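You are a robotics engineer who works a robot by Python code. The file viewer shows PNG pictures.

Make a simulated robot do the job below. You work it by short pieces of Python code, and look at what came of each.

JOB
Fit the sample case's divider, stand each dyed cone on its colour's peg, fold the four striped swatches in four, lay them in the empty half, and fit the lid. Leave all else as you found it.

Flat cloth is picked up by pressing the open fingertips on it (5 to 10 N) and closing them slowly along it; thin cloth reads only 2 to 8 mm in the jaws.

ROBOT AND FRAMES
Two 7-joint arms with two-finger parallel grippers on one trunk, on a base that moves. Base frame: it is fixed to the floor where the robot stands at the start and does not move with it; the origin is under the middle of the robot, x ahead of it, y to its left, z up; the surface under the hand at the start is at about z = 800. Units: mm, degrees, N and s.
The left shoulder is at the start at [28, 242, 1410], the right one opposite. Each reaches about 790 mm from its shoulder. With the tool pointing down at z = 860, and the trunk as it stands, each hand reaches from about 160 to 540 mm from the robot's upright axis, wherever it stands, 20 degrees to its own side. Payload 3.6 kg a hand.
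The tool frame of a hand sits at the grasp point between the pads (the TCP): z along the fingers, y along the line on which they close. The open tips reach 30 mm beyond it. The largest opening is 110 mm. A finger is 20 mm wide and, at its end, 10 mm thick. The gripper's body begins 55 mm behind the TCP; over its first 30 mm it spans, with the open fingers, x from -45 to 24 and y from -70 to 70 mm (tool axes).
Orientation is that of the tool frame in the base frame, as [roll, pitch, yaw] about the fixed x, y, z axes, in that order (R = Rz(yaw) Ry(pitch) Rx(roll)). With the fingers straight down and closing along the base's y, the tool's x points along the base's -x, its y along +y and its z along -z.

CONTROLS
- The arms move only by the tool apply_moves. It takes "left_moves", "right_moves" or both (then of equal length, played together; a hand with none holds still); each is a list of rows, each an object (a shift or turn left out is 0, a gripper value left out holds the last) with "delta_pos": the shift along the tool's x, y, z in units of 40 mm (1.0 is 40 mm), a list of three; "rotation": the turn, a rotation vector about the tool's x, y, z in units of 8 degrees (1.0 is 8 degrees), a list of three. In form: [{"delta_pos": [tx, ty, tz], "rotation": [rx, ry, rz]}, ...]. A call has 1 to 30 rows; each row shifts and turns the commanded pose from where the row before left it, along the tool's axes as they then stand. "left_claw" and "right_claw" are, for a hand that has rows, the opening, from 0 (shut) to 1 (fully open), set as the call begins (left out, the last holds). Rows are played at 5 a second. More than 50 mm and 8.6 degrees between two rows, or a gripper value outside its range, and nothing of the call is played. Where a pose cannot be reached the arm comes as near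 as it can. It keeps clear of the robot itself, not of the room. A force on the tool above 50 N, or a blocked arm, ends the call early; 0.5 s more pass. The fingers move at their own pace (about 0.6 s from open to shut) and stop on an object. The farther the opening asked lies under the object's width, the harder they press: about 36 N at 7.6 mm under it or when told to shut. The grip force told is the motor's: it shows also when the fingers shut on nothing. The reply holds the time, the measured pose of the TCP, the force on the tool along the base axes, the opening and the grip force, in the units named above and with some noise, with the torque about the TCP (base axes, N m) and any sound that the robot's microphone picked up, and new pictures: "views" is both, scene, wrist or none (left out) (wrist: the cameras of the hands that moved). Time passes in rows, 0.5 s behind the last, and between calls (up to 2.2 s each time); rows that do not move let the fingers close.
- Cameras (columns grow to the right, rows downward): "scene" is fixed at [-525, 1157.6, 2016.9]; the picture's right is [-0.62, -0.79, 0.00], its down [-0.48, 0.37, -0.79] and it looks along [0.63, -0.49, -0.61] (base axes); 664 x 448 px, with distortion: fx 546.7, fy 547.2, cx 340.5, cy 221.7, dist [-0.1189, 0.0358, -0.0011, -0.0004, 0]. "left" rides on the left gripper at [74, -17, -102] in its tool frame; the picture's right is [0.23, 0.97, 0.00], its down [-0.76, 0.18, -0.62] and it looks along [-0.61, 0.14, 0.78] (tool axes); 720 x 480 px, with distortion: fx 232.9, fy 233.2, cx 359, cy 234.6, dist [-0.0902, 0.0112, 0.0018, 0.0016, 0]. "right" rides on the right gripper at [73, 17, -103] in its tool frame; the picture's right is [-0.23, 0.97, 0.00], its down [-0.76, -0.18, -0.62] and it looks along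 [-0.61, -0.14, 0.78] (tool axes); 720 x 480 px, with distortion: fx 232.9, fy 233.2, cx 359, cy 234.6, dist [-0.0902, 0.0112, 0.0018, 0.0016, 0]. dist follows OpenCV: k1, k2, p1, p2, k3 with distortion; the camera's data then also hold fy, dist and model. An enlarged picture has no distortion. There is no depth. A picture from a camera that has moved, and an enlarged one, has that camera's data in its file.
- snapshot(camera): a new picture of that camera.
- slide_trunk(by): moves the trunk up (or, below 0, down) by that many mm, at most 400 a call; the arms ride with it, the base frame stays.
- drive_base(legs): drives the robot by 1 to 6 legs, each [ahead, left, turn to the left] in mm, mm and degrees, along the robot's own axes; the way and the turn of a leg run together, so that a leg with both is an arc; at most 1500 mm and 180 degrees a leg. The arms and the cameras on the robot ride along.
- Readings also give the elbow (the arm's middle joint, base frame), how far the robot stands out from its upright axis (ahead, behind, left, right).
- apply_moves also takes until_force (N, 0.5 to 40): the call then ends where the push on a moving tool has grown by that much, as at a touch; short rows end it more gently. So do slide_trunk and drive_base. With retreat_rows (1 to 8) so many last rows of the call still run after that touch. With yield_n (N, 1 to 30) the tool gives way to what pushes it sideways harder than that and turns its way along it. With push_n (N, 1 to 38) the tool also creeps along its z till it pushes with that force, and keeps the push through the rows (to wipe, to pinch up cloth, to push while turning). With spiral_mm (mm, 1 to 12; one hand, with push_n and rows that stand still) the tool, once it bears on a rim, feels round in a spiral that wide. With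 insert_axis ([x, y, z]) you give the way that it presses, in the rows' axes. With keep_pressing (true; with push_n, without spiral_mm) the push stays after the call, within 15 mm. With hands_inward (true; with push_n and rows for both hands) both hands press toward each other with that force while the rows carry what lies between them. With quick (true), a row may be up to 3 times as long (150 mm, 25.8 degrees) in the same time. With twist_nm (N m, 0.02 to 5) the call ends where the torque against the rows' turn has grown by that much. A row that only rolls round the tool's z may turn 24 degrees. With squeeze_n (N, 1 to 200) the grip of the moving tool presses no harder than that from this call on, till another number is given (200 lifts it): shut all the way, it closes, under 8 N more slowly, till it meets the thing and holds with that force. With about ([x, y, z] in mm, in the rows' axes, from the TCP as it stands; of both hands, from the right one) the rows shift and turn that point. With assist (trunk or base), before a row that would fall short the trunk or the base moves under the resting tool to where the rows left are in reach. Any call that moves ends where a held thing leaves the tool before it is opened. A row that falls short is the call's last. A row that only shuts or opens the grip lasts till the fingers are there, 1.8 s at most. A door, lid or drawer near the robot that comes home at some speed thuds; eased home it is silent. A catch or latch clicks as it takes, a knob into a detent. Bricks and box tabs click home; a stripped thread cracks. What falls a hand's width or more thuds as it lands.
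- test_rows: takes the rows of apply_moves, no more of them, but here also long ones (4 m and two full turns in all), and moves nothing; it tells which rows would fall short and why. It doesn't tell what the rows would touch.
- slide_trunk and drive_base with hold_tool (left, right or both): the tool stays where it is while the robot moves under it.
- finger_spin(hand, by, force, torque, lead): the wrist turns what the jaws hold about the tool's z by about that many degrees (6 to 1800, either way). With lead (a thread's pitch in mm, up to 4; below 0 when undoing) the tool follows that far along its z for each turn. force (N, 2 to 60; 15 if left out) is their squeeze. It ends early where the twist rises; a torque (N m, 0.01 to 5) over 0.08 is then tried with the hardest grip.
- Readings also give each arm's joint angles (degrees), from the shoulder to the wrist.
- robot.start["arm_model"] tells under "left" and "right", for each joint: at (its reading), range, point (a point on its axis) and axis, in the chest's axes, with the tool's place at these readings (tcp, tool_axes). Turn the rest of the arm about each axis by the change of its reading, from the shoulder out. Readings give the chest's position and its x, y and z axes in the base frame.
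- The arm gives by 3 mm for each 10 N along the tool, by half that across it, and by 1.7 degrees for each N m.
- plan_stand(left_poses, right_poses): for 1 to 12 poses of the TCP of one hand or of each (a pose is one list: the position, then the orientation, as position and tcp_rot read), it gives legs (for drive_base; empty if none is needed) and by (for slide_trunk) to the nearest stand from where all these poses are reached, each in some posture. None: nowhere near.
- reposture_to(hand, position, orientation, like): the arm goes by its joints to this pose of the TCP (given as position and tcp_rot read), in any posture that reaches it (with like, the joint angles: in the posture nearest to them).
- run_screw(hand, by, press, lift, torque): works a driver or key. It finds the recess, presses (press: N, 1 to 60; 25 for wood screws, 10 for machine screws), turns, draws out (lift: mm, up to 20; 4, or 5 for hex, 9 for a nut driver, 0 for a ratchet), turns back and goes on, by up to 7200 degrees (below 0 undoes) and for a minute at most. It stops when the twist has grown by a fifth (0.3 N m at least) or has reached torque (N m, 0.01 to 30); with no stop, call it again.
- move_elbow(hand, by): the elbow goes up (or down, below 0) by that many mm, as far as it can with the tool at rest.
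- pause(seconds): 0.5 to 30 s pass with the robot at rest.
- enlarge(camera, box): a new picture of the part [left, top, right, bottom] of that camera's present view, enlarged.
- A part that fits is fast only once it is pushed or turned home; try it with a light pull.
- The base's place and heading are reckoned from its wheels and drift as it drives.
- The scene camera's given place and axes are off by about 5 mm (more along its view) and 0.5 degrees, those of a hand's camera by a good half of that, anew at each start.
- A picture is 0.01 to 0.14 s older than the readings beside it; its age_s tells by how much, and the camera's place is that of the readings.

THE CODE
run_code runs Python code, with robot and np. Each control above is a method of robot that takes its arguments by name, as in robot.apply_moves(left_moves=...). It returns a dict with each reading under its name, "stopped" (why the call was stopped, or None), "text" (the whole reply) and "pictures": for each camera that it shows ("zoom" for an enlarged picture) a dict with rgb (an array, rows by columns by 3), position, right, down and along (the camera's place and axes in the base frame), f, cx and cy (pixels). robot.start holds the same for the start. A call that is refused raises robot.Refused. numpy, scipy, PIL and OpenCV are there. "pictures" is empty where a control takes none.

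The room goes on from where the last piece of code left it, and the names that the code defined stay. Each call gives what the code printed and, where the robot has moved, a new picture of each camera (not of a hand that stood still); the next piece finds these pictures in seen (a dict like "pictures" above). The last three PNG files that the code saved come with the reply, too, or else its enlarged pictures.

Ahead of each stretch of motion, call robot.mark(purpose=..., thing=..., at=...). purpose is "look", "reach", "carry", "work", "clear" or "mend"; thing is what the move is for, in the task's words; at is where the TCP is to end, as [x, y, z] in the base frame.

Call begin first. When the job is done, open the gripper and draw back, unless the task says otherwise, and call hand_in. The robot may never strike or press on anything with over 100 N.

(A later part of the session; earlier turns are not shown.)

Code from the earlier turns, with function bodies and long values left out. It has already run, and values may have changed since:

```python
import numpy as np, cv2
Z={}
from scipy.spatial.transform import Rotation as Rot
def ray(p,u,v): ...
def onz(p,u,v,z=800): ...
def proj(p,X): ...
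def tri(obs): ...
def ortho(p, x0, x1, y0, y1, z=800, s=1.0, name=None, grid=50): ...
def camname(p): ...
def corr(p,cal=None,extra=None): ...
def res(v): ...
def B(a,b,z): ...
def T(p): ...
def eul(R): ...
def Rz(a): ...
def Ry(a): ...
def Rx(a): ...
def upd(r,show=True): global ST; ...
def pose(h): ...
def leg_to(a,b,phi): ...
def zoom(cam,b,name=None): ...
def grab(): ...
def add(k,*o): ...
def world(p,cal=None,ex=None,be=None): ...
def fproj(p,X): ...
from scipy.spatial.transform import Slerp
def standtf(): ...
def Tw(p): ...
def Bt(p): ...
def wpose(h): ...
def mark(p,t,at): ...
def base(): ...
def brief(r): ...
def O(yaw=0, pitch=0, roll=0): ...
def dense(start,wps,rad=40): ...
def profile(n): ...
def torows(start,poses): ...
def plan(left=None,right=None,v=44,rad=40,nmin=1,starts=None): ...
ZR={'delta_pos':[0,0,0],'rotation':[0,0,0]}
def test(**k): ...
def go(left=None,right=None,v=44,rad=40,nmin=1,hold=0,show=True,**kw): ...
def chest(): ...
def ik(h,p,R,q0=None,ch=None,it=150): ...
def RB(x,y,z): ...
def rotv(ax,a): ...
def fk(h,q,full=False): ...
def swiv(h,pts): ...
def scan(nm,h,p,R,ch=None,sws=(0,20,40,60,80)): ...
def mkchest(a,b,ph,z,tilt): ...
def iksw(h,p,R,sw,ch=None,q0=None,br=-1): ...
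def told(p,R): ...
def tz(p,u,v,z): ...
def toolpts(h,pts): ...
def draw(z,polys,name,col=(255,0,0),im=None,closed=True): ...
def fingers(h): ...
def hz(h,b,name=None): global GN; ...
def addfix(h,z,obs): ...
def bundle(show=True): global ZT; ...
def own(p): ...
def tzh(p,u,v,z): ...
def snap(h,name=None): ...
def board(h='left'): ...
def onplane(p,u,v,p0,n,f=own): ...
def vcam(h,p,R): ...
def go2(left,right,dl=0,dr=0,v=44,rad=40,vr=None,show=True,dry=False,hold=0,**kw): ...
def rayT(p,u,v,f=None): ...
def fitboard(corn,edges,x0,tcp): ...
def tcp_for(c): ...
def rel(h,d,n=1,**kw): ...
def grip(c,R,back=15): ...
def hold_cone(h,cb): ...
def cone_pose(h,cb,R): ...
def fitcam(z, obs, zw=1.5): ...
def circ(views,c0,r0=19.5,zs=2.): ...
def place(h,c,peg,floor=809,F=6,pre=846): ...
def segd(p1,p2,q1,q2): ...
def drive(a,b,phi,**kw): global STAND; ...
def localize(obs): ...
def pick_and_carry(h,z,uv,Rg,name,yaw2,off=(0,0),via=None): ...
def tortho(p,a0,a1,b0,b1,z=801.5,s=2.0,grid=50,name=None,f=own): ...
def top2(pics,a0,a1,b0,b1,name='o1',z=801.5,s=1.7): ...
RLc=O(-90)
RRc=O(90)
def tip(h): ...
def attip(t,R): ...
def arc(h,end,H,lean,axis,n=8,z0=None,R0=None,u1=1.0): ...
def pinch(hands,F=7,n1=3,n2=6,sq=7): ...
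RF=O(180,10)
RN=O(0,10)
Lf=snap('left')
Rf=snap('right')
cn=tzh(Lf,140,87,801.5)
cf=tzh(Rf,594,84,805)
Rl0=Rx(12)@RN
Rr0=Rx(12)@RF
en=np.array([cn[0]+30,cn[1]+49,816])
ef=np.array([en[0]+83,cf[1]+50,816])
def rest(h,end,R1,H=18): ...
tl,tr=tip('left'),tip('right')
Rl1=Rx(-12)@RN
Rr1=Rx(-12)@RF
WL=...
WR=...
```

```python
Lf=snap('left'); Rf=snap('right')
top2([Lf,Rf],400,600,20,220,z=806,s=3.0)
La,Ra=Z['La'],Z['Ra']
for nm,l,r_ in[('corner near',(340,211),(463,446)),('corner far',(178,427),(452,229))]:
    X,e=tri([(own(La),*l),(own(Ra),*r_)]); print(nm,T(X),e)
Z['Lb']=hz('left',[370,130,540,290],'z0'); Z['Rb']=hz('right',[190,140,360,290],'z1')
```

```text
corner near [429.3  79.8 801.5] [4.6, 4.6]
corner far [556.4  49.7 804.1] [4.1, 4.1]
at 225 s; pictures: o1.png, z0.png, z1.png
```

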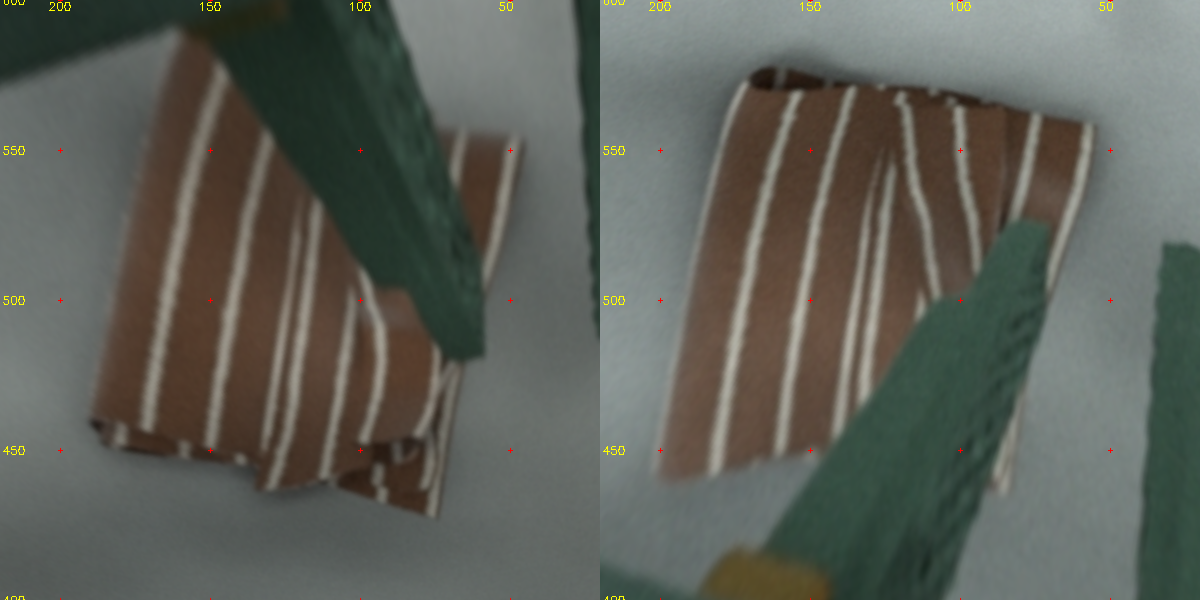

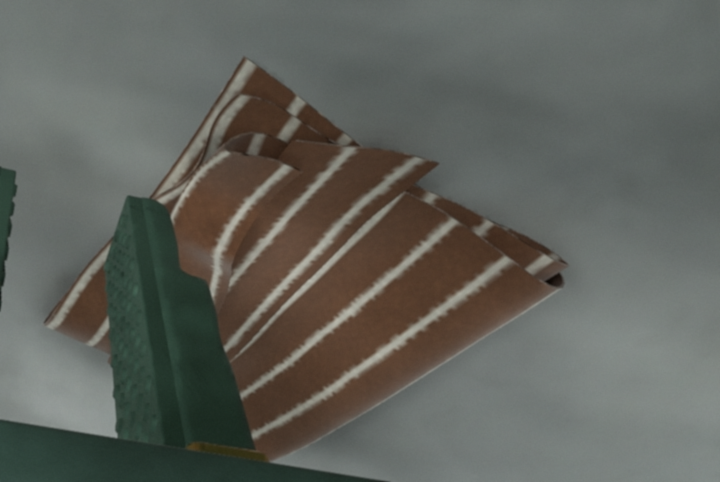

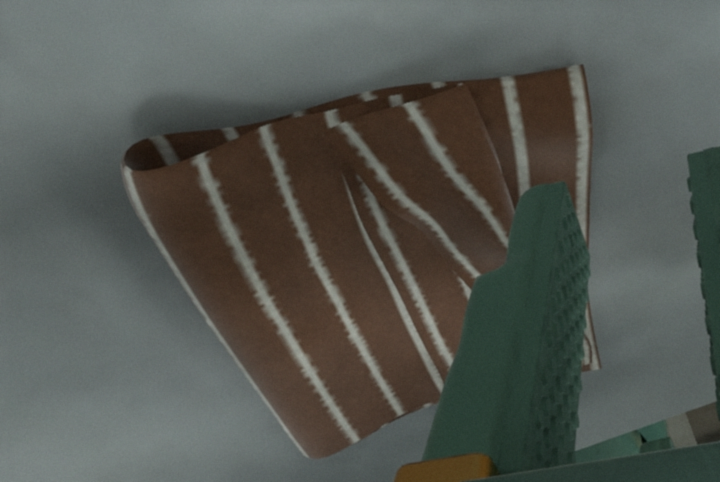

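```python
RH=O(-100,30); RBr=O(80,30)
mark('mend','brown swatch',(490,40,836))
WL=[attip((470,150,875),O(-50,20)),attip((508,166,840),RH),attip((508,166,820),RH)]
WR=[attip((530,70,875),O(130,20)),attip((503,148,850),RBr),attip((504,152,822),RBr)]
if go2(WL,WR,dr=1,dry=True,rad=15):
    r=go2(WL,WR,dr=1,rad=15,left_claw=0.0,right_claw=0.56,show=False)
    r=rel('left',[0,0,-14],4,until_force=3,show=False); print(tip('left'),r['left_ft_force'],r['stopped'])
    r=rel('left',[0,0,-1],1,show=False)
    r=rel('right',[0,0,-15],4,until_force=2); print(tip('right'))
    Z['Ra']=hz('right',[240,90,500,270],'z1')
```

```text
17 every row is in reach
[508.4 166.8 809.1] [-0.1, -0.3, 1.6] stopped in row 4 (left hand): the force on the tool changed by as much as was asked; the commanded pose now lies on the row's line, as far along as the tool got
t 232.2 stopped: stopped in row 4 (right hand): the force on the tool changed by as much as was asked; the commanded pose now lies on the row's line, as far along as the tool got
  left [510.8 181.9 835.1] ypr [-99.7 -30.1   0.1] F [-0.1 -0.4  1.3] M [-3. -0.  1.] w 0.0 g 27.8 q [54, 24, -76, 94, 90, -73, -17] el [ 395.  532. 1033.]
  right [501.1 137.7 836.6] ypr [ 80.1 -30.1  -0.1] F [ 0.4 -0.2  1.1] M [2. 7. 3.] w 61.9 g 0.0 q [44, 33, -69, 106, 77, -73, 1] el [ 336. -204. 1018.]
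  # right joints allow a turn about the tool's z of: [180.0, -180.0]
  # stopped in row 4 (right hand): the force on the tool changed by as much as was asked; the commanded pose now lies on the row's line, as far along as the tool got
[503.7 152.5 810.6]
at 232 s; pictures: scene, right, left, z1.png
```

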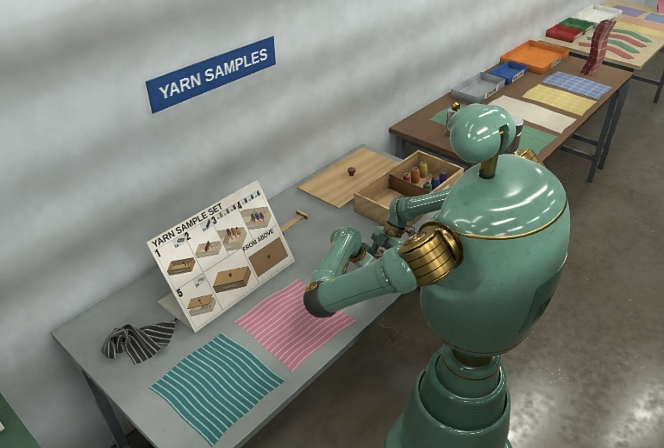

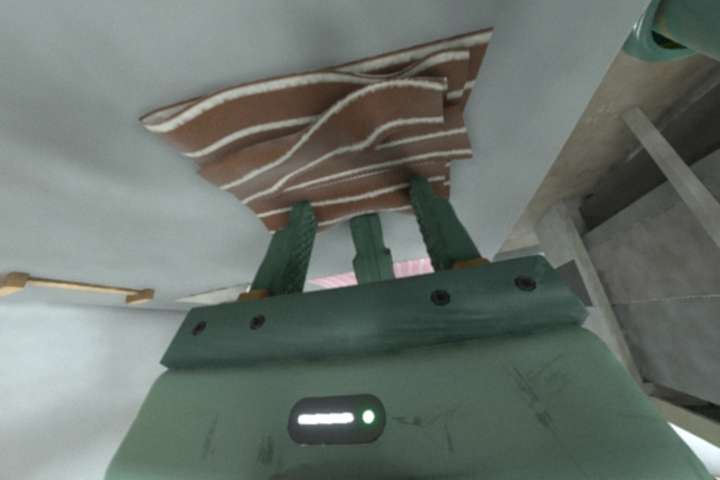

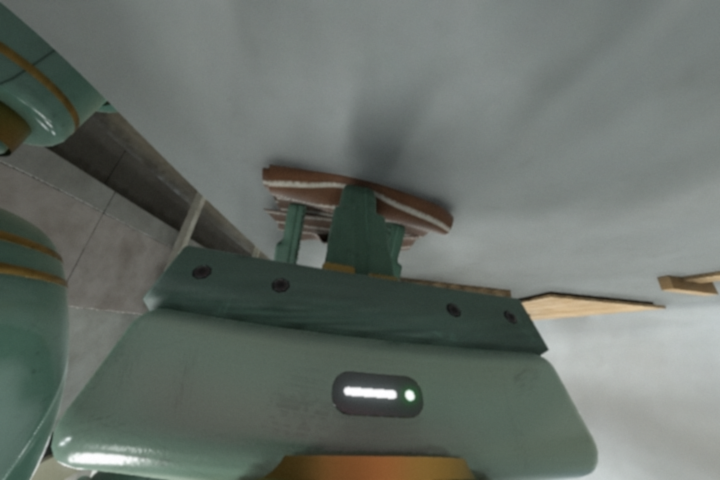

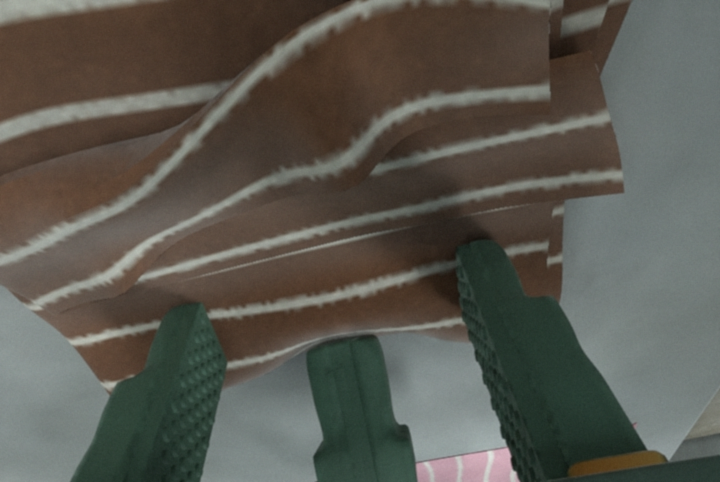

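```python
r=rel('left',[0,0,-1.6],1,show=False,hold=1); print(r['left_ft_force'])
r=rel('right',[-0.5,-3,0.9],1,show=False); print(tip('right'),r['right_ft_force'])
r=rel('right',[-17,-97,0],9); print(tip('right'))
Z['Ra']=hz('right',[220,120,520,290],'z1')
```

```text
[-0.6, -0.2, 3.0]
[503.2 149.1 811.1] [0.3, 0.5, 0.4]
t 236.1 stopped: None
  left [511.1 181.7 834.9] ypr [-99.7 -30.1   0.1] F [-0.8 -0.2  3.4] M [-1.  1.  1.] w 0.0 g 28.0 q [54, 24, -76, 94, 90, -73, -17] el [ 395.  530. 1033.]
  right [484.   37.1 836.9] ypr [ 80.1 -30.1  -0.2] F [0.5 0.2 0.2] M [-4.  5.  2.] w 61.9 g 0.1 q [40, 51, -65, 113, 83, -66, -12] el [ 289. -279. 1054.]
  # right joints allow a turn about the tool's z of: [180.0, -160.0]
[486.7  51.9 810.9]
at 236 s; pictures: scene, right, z1.png
```

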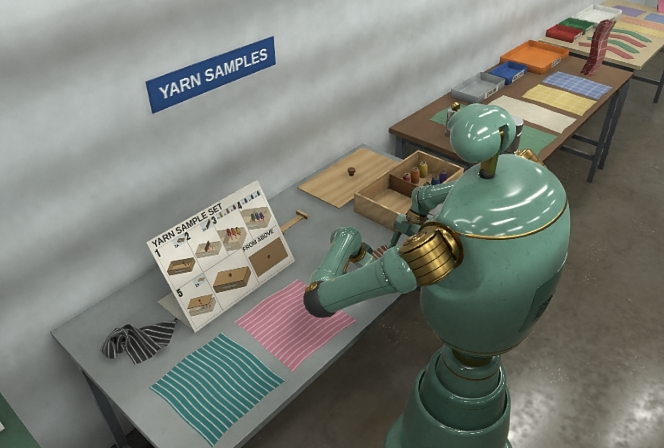

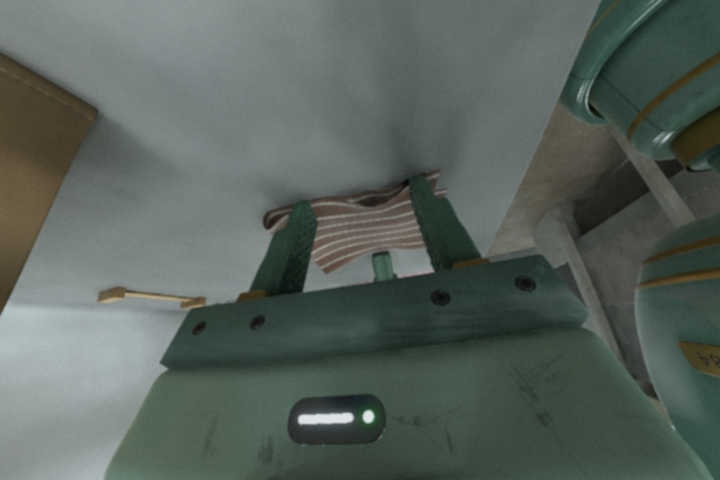

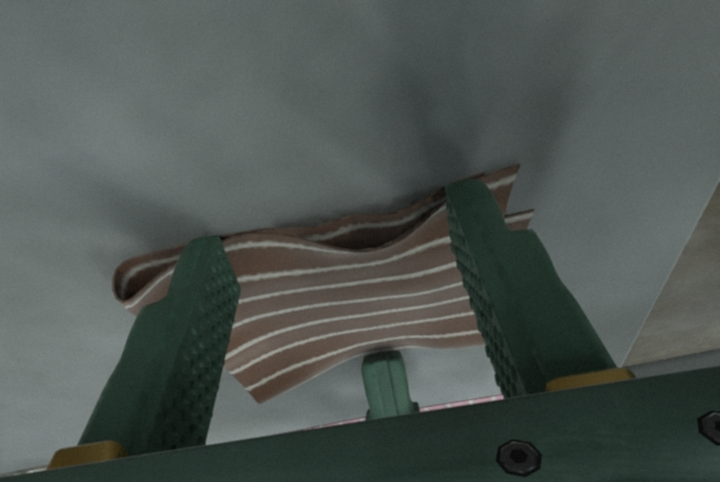

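```python
hp=base()[1]
mark('clear','brown swatch',RB(500,118,950))
pl,Rl=wpose('left'); pr,Rr=wpose('right')
WL=[(pl+[0,5,40],Rl),(RB(500,118,950),O(hp-90))]; WR=[(pr+[0,-4,40],Rr),(RB(500,-118,950),O(hp+90))]
r=go(left=WL,right=WR,v=40,left_claw=0.3,right_claw=0.3)
Lf=snap('left'); Rf=snap('right')
top2([Lf,Rf],400,600,10,220,z=806,s=3.0)
Z['Ra']=hz('right',[370,90,560,240],'z1')
```

```text
t 238.2 stopped: None
  left [607.4 300.5 948.7] ypr [-90.9  -0.3   0. ] F [ 0.5 -1.   0.4] M [20.  9.  3.] w 33.1 g 0.0 q [81, 28, -85, 90, 111, -106, 6] el [ 453.  546. 1155.]
  right [604.9  64.7 949.1] ypr [89.4  0.   0. ] F [-0.   0.3 -0.1] M [-2. -1. -1.] w 32.9 g 0.1 q [77, 26, -78, 90, 110, -113, 8] el [ 435. -170. 1136.]
  # left joints allow a turn about the tool's z of: [200.0, -190.0]
  # right joints allow a turn about the tool's z of: [170.0, -190.0]
at 238 s; pictures: scene, right, left, o1.png, z1.png
```

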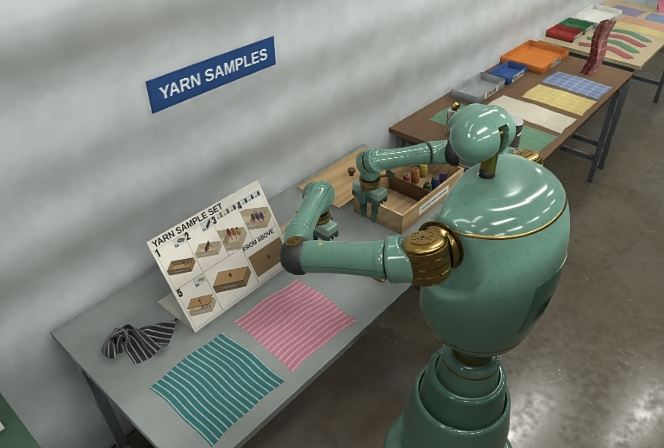

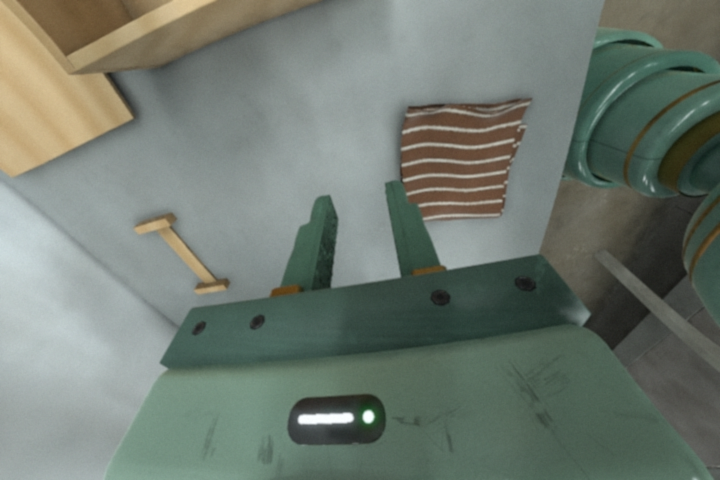

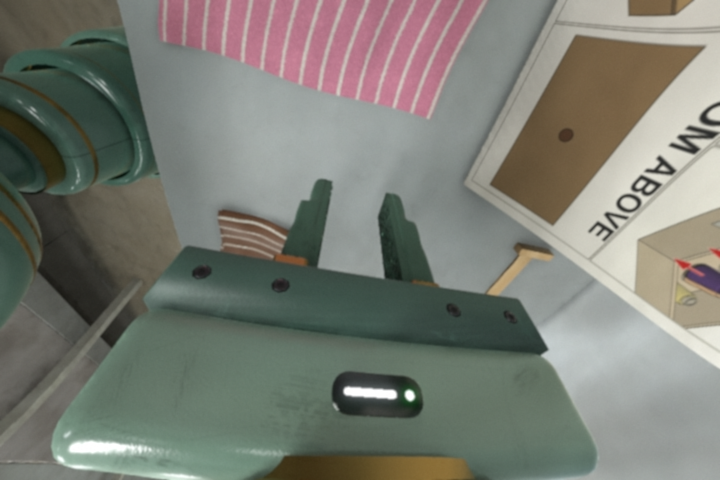

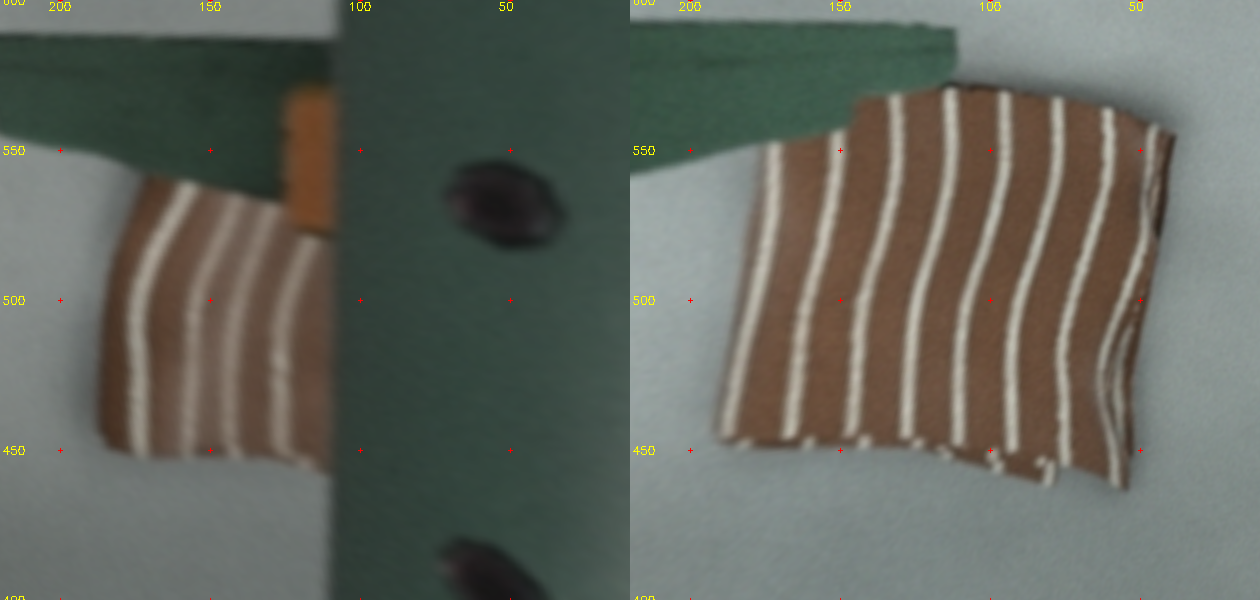

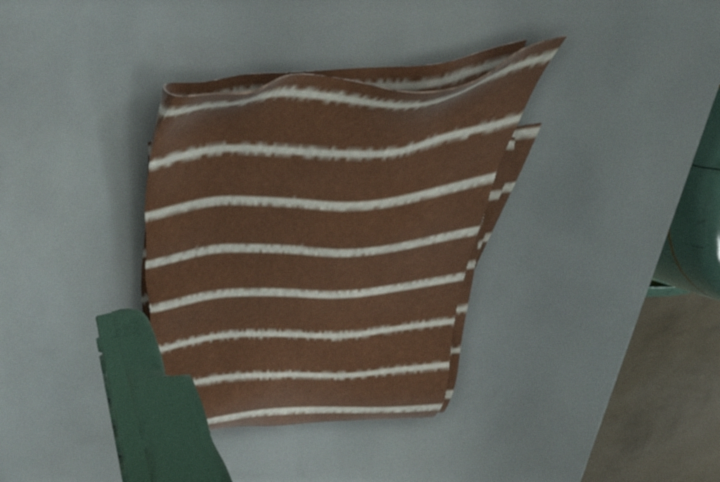

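```python
mark('reach','pink swatch',(668,590,833))
r=drive(105,482,-1)
Lf=snap('left'); Rf=snap('right')
top2([Lf,Rf],380,750,300,670)
```

```text
t 240.2 stopped: None
  left [607.1 590.  948. ] ypr [-90.7  -0.3   0. ] F [ 0.7 -0.5  0.5] M [16. 11.  4.] w 33.1 g 0.1 q [81, 28, -85, 90, 111, -107, 6] el [ 452.  833. 1155.]
  right [604.8 354.8 949.2] ypr [89.6  0.1 -0. ] F [-0.   0.4  0.4] M [-2. -1. -2.] w 32.9 g 0.0 q [77, 26, -78, 90, 110, -113, 8] el [ 436.  117. 1136.]
base (array([105.9, 477.8]), np.float64(-0.81))
at 240 s; pictures: scene, right, left, o1.png
```

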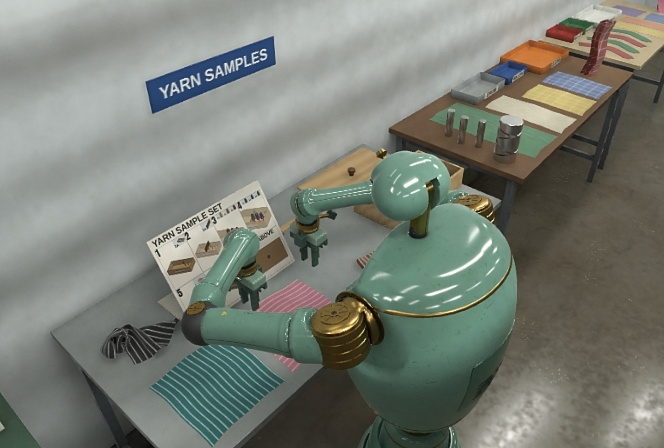

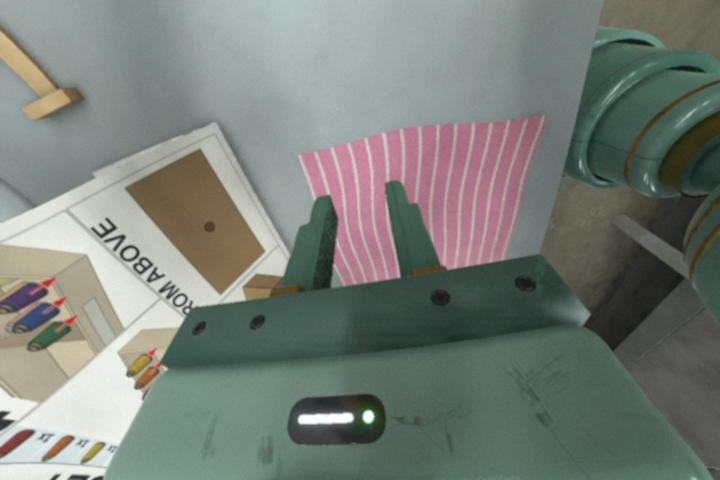

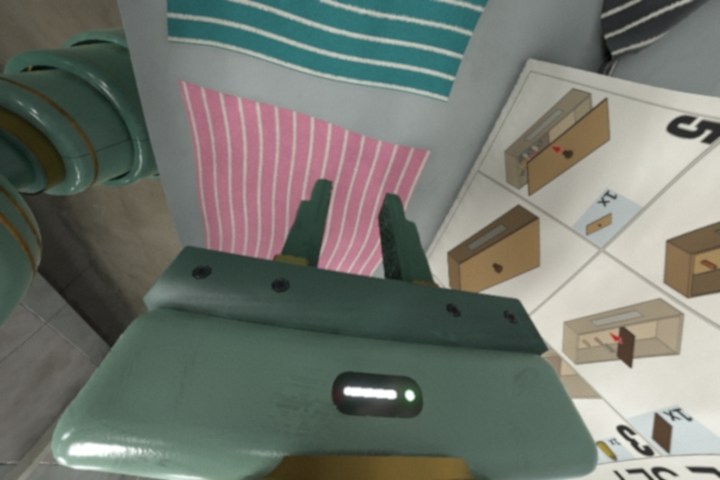

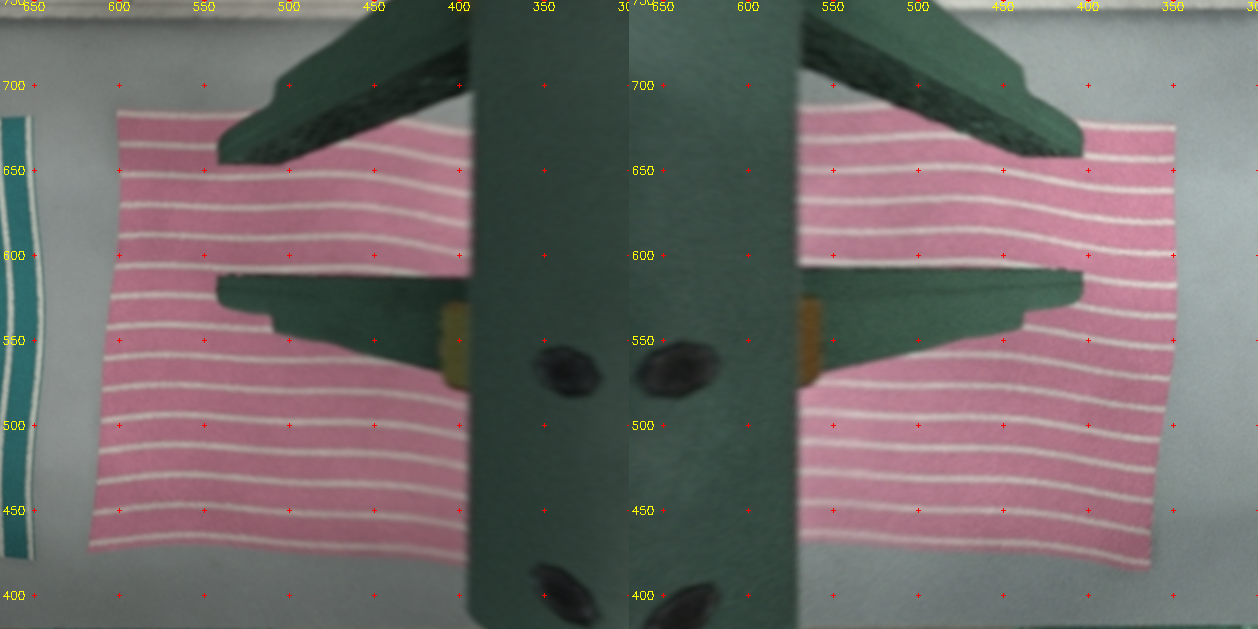

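```python
def fold1_pinch(BL,BR,name,w=22,tail=3,ins=15):
    gl=np.array([BL[0]-tail-w/2,BL[1]-ins,836.]); gr=np.array([BR[0]-tail-w/2,BR[1]+ins,836.5])
    mark('reach',name,gl)
    r=go(left=[(gl+[0,0,30],RLc),(gl,RLc)],right=[(gr+[0,0,30],RRc),(gr,RRc)],v=32,rad=20,left_claw=w/110,right_claw=w/110,squeeze_n=200,show=False)
    mark('work',name,gl-[0,0,3])
    r=pinch(['left','right'],F=7,n1=3,n2=7)
    Z['La']=hz('left',[290,130,440,230],'z0'); Z['Ra']=hz('right',[280,130,430,230],'z1')
    return r
C=dict(BL=tzh(Lf,430,151,801.5),FL=tzh(Lf,179,81,801.5),BR=tzh(Rf,298,155,801.5),FR=tzh(Rf,548,114,801.5)); print(C)
r=fold1_pinch(C['BL'],C['BR'],'pink swatch')
```

```text
{'BL': array([685.1, 601. , 801.5]), 'FL': array([425.8, 617. , 801.5]), 'BR': array([675.4, 348.7, 801.5]), 'FR': array([413.7, 363. , 801.5])}
t 249.6 stopped: None
  left [669.9 583.8 832.8] ypr [-89.9  -0.    0.3] F [ 1.5 -1.1  7.3] M [15.  7.  4.] w 0.6 g 1.6 q [70, 14, -82, 56, 95, -92, -18] el [ 450.  758. 1096.]
  right [661.  363.1 833.8] ypr [90.1 -0.1  0. ] F [-1.2 -0.4  7. ] M [-4. -0. -1.] w 0.0 g 1.9 q [67, 12, -76, 57, 92, -97, -18] el [ 436.  191. 1084.]
  # left joints allow a turn about the tool's z of: [150.0, -190.0]
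  # right joints allow a turn about the tool's z of: [190.0, -150.0]
at 250 s; pictures: scene, right, left, z0.png, z1.png
```

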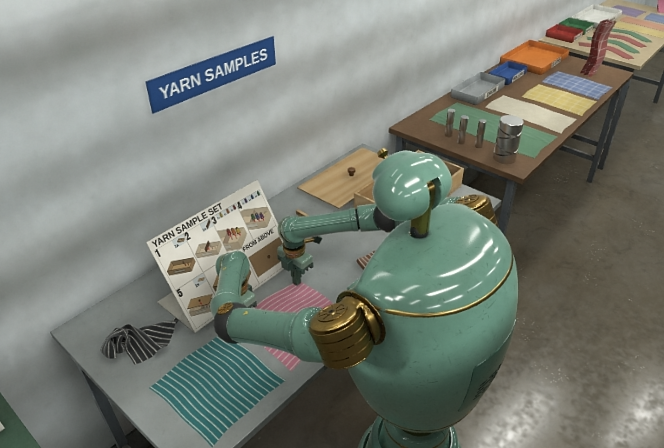

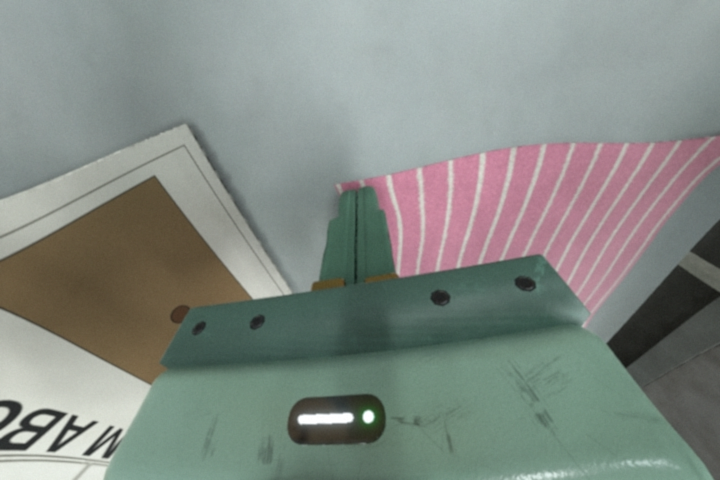

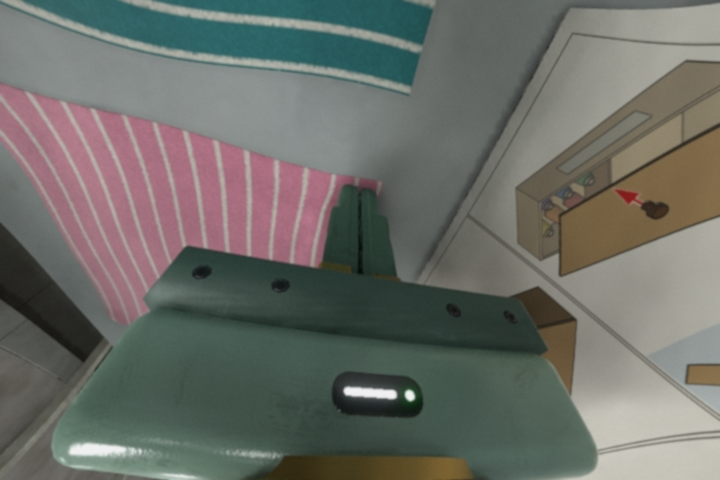

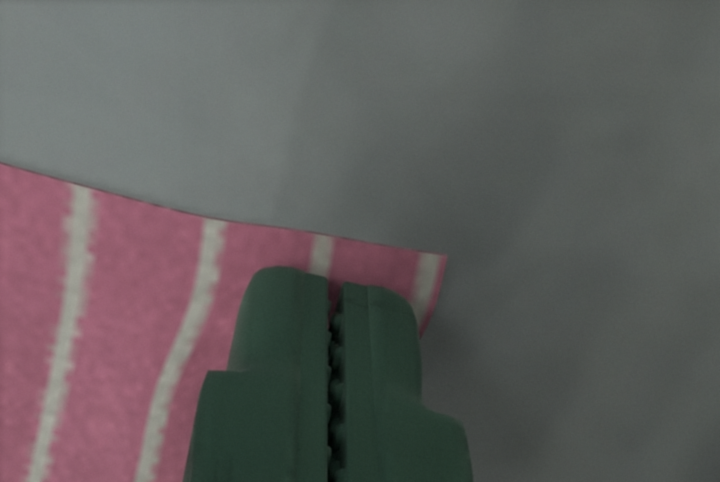

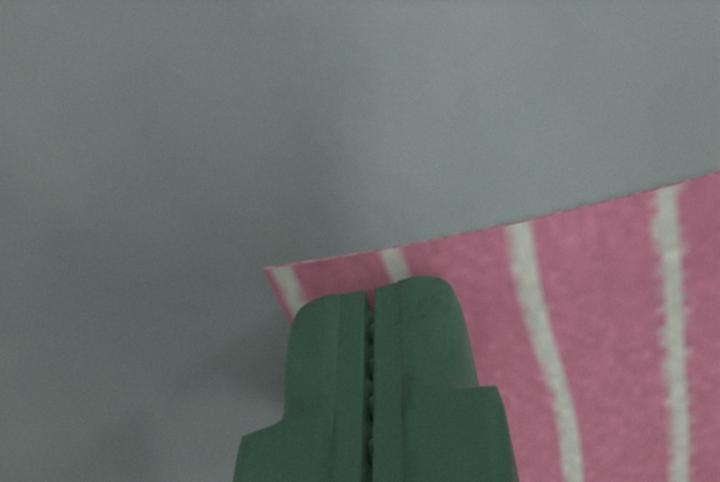

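```python
bl=tzh(Z['La'],447,255,801.5); br=tzh(Z['Ra'],263,267,801.5); print(bl,br)
mark('mend','pink swatch',(bl[0]-23,bl[1]-16,833))
r=go(left=[(wpose('left')[0]+[0,0,9],RLc)],right=[(wpose('right')[0]+[0,0,9],RRc)],v=10,show=False)
gl=np.array([bl[0]-23,bl[1]-16,839.]); gr=np.array([br[0]-23,br[1]+16,839.5])
r=go(left=[(gl,RLc)],right=[(gr,RRc)],v=6,left_claw=0.33,right_claw=0.33,squeeze_n=200,show=False)
mark('work','pink swatch',gl-[0,0,6])
r=pinch(['left','right'],F=7,n1=4,n2=8)
Z['La']=hz('left',[290,130,440,230],'z0'); Z['Ra']=hz('right',[280,130,430,230],'z1')
```

```text
[683.8 599.8 801.5] [676.9 347.9 801.5]
t 256.7 stopped: None
  left [661.2 583.3 832.6] ypr [-90.2  -0.2   0.2] F [ 1.5 -1.1  5.5] M [16. 10.  4.] w 2.3 g 7.9 q [70, 15, -82, 60, 95, -93, -16] el [ 447.  767. 1094.]
  right [653.9 364.  833.8] ypr [90.  -0.1 -0.2] F [0.2 0.6 5.8] M [-3.  1. -1.] w 2.3 g 8.0 q [67, 14, -76, 60, 91, -97, -16] el [ 434.  184. 1081.]
  # left joints allow a turn about the tool's z of: [150.0, -190.0]
  # right joints allow a turn about the tool's z of: [180.0, -150.0]
at 257 s; pictures: scene, right, left, z0.png, z1.png
```

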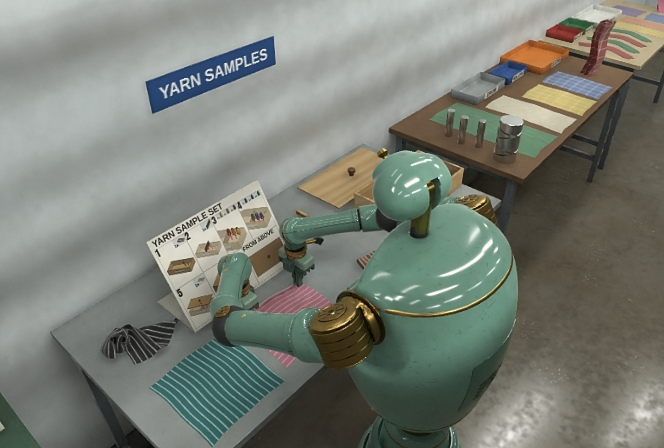

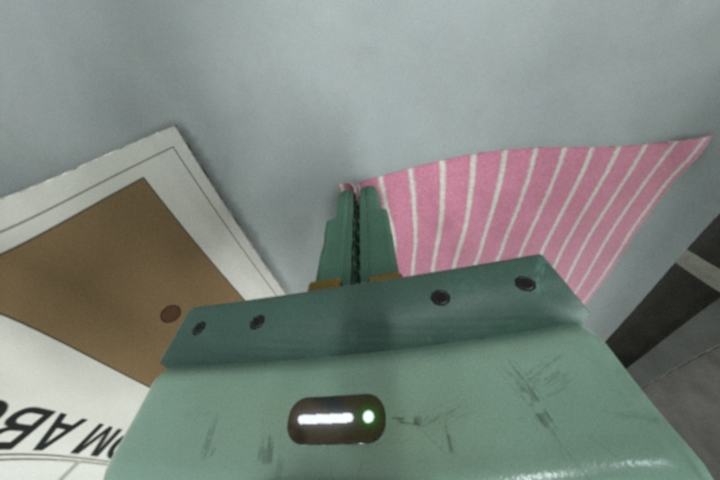

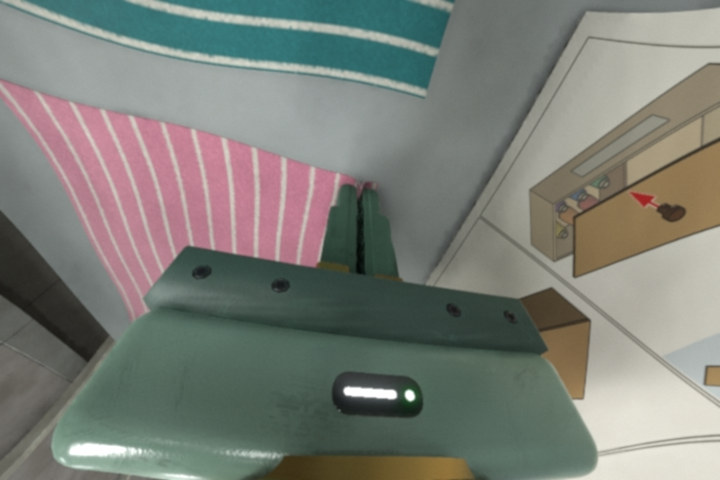

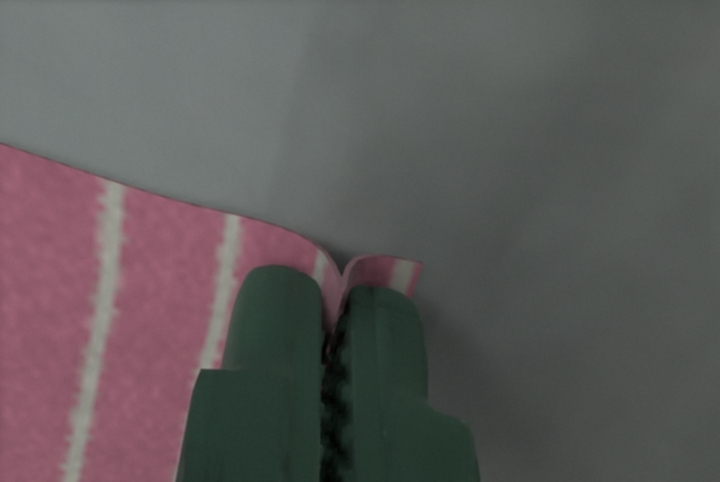

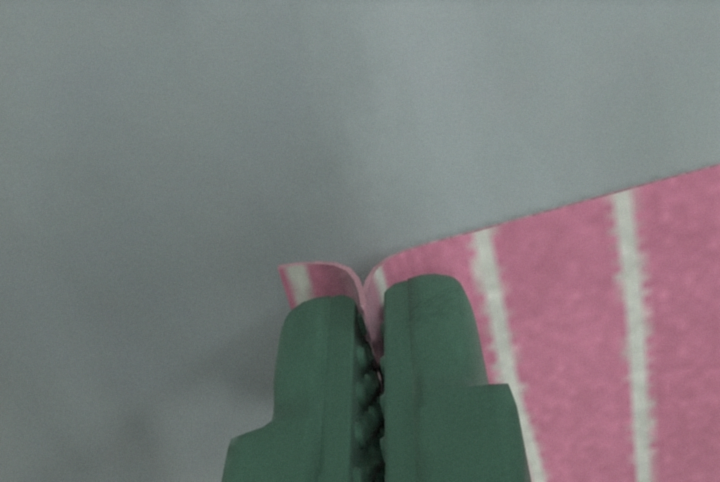

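```python
Lf=snap('left'); Rf=snap('right')
fr=tzh(Rf,712,134,801.5); print(fr,tzh(Lf,0,81,801.5),C)
def fold1_arc(nl,nr,name,off=41):
    tl,tr=tip('left'),tip('right')
    el=np.array([nl[0]+off,nl[1]-16,826]); er=np.array([nr[0]+off,nr[1]+16,827])
    sep0=np.linalg.norm((tl-tr)[:2]); d=(el-er); d[2]=0; e=(np.linalg.norm(d)-sep0); d/=np.linalg.norm(d); el-=d*e/2; er+=d*e/2
    WL=arc('left',el+[3,0,0],62,30,(0,-1,0)); WR=arc('right',er+[3,0,0],62,30,(0,-1,0))
    WL.append(attip(el-[0,0,10],WL[-1][1])); WR.append(attip(er-[0,0,10],WR[-1][1])); print(el,er)
    if 'fall short' in test(left=WL,right=WR,v=22,rad=15): return
    mark('work',name,WL[-1][0])
    r=go(left=WL,right=WR,v=22,rad=15,squeeze_n=25,left_claw=0.0,right_claw=0.0)
    Z['La']=hz('left',[260,130,450,250],'z0'); Z['Ra']=hz('right',[270,130,460,250],'z1')
sh=fr-C['FR']
fold1_arc(C['FL']+sh,fr,'pink swatch')
```

```text
[437.7 362.2 801.5] [456.  615.  801.5] {'BL': array([685.1, 601. , 801.5]), 'FL': array([425.8, 617. , 801.5]), 'BR': array([675.4, 348.7, 801.5]), 'FR': array([413.7, 363. , 801.5])}
[490.7 598.6 826. ] [478.8 379.7 827. ]
14 rows: every row is in reach
t 260.0 stopped: None
  left [475.4 598.7 839.9] ypr [-90.2   0.1  30.1] F [ 0.7 -0.1  0. ] M [11. 12.  5.] w 2.1 g 21.1 q [58, 38, -99, 125, 48, -103, 39] el [ 376.  883. 1060.]
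  right [463.6 380.5 840.2] ypr [ 90.    0.1 -30. ] F [-0.3  0.1  0. ] M [ 1. -1. -2.] w 2.1 g 20.7 q [54, 32, -95, 123, 50, -110, 39] el [ 364.   93. 1036.]
  # left joints allow a turn about the tool's z of: [240.0, -210.0]
  # right joints allow a turn about the tool's z of: [200.0, -250.0]
at 260 s; pictures: scene, right, left, z0.png, z1.png
```

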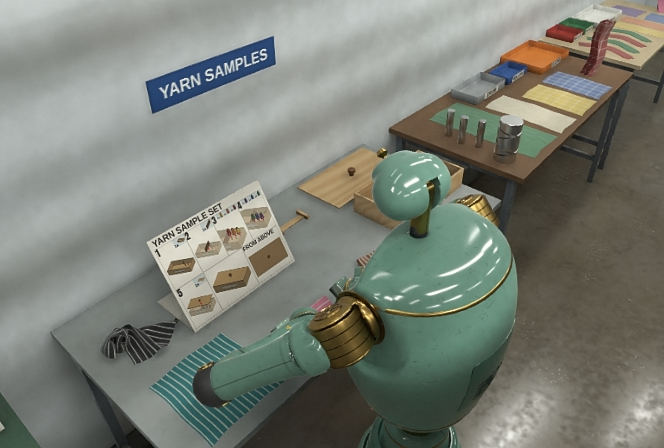

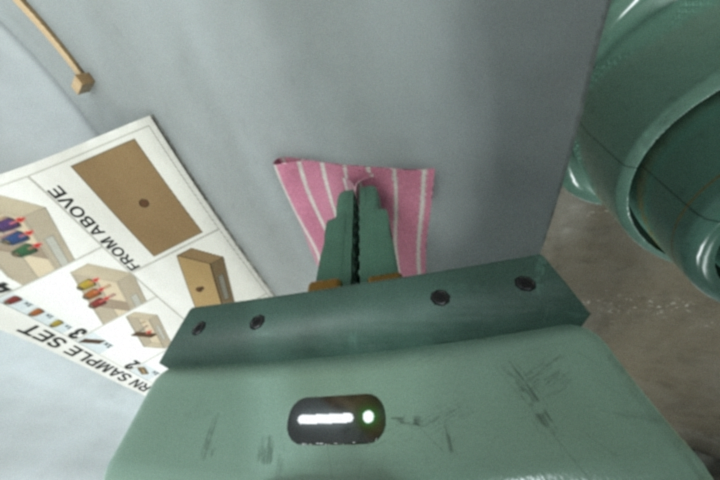

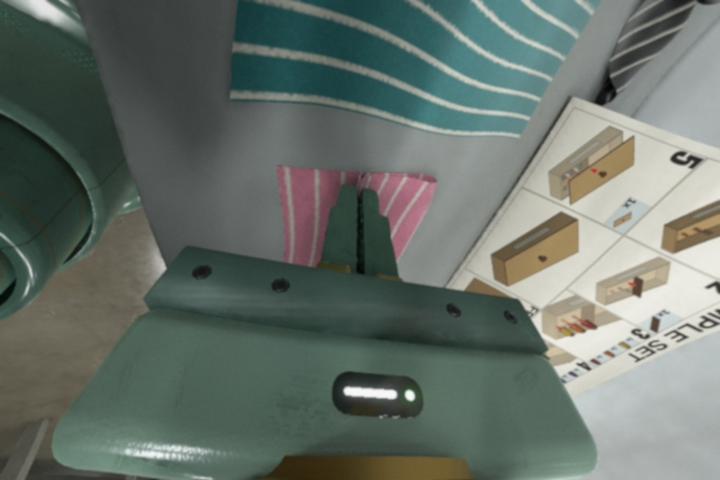

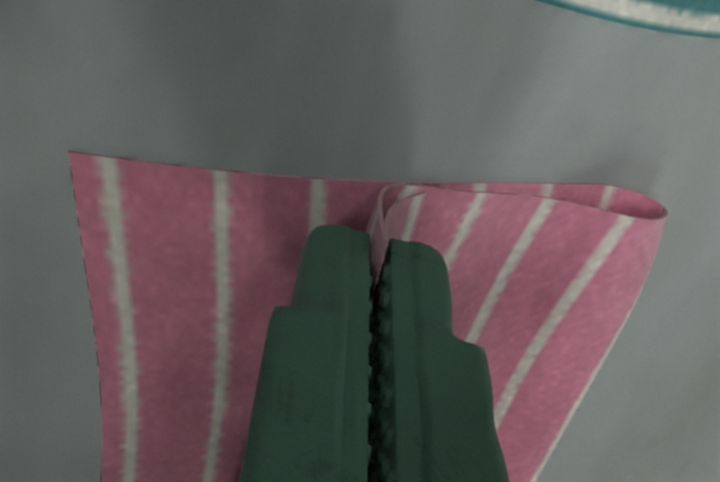

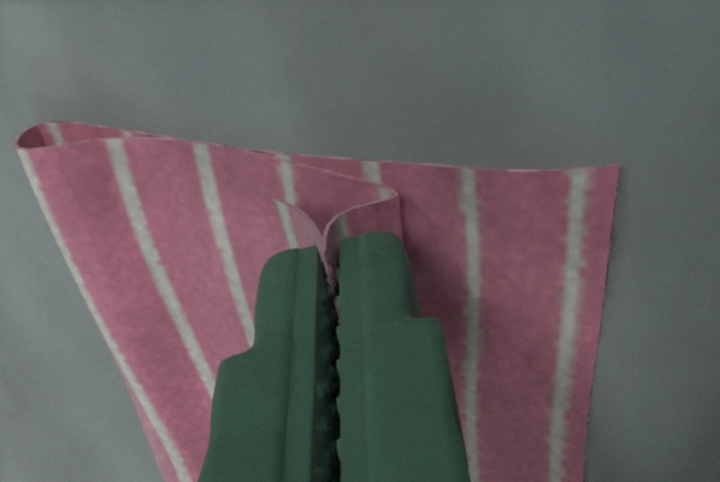

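```python
La,Ra=Z['La'],Z['Ra']
nl,fl,nr,fr=tzh(La,68,151,801.5),tzh(La,667,213,806),tzh(Ra,619,165,801.5),tzh(Ra,16,145,806); print(nl,fl,nr,fr)
def fold1_release(name,zl=805.3,zr=806.3,L=50):
    tl,tr=tip('left'),tip('right')
    mark('work',name,tl+[-L,0,20])
    r=upd(robot.apply_moves(left_moves=[ZR]*2,right_moves=[ZR]*2,left_claw=0.25,right_claw=0.25,squeeze_n=200),False)
    r=go(left=[attip((tl[0],tl[1],819),RLc)],right=[attip((tr[0],tr[1],820),RRc)],v=40,show=False)
    global Z
    Z['Lb']=hz('left',[260,130,450,250],'z0'); Z['Rb']=hz('right',[270,130,460,250],'z1')
    r=go(left=[attip((tl[0],tl[1],zl+4),RLc)],right=[attip((tr[0],tr[1],zr+4),RRc)],v=5,left_claw=0.55,right_claw=0.55,show=False)
    r=go(left=[attip((tl[0]-1,tl[1],zl),RLc),attip((tl[0]-L,tl[1],zl),RLc),attip((tl[0]-L,tl[1],860),RLc)],right=[attip((tr[0]-1,tr[1],zr),RRc),attip((tr[0]-L,tr[1],zr),RRc),attip((tr[0]-L,tr[1],860),RRc)],v=11,rad=2)
if abs(fl[0]-nl[0]-128)<9 and abs(fr[0]-nr[0]-128)<9:
    fold1_release('pink swatch')
    Lf=snap('left'); Rf=snap('right')
    top2([Lf,Rf],390,610,330,640,z=803,s=2.1)
```

```text
[442.  618.3 801.5] [574.1 605.6 806. ] [437.5 362.9 801.5] [563.7 357.6 806. ]
t 266.1 stopped: None
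  left [440.6 598.8 889.7] ypr [-90.2  -0.2   0. ] F [ 0.5 -0.6  0.3] M [15.  9.  4.] w 60.0 g 0.1 q [72, 38, -95, 125, 95, -102, 31] el [ 410.  885. 1118.]
  right [429.3 381.2 890.3] ypr [89.8 -0.  -0.1] F [0.1 0.4 0. ] M [-3.  1. -1.] w 60.0 g 0.0 q [67, 31, -90, 123, 97, -111, 36] el [ 404.   93. 1090.]
  # left joints allow a turn about the tool's z of: [200.0, -140.0]
  # right joints allow a turn about the tool's z of: [130.0, -210.0]
at 266 s; pictures: scene, right, left, z0.png, z1.png, o1.png
```

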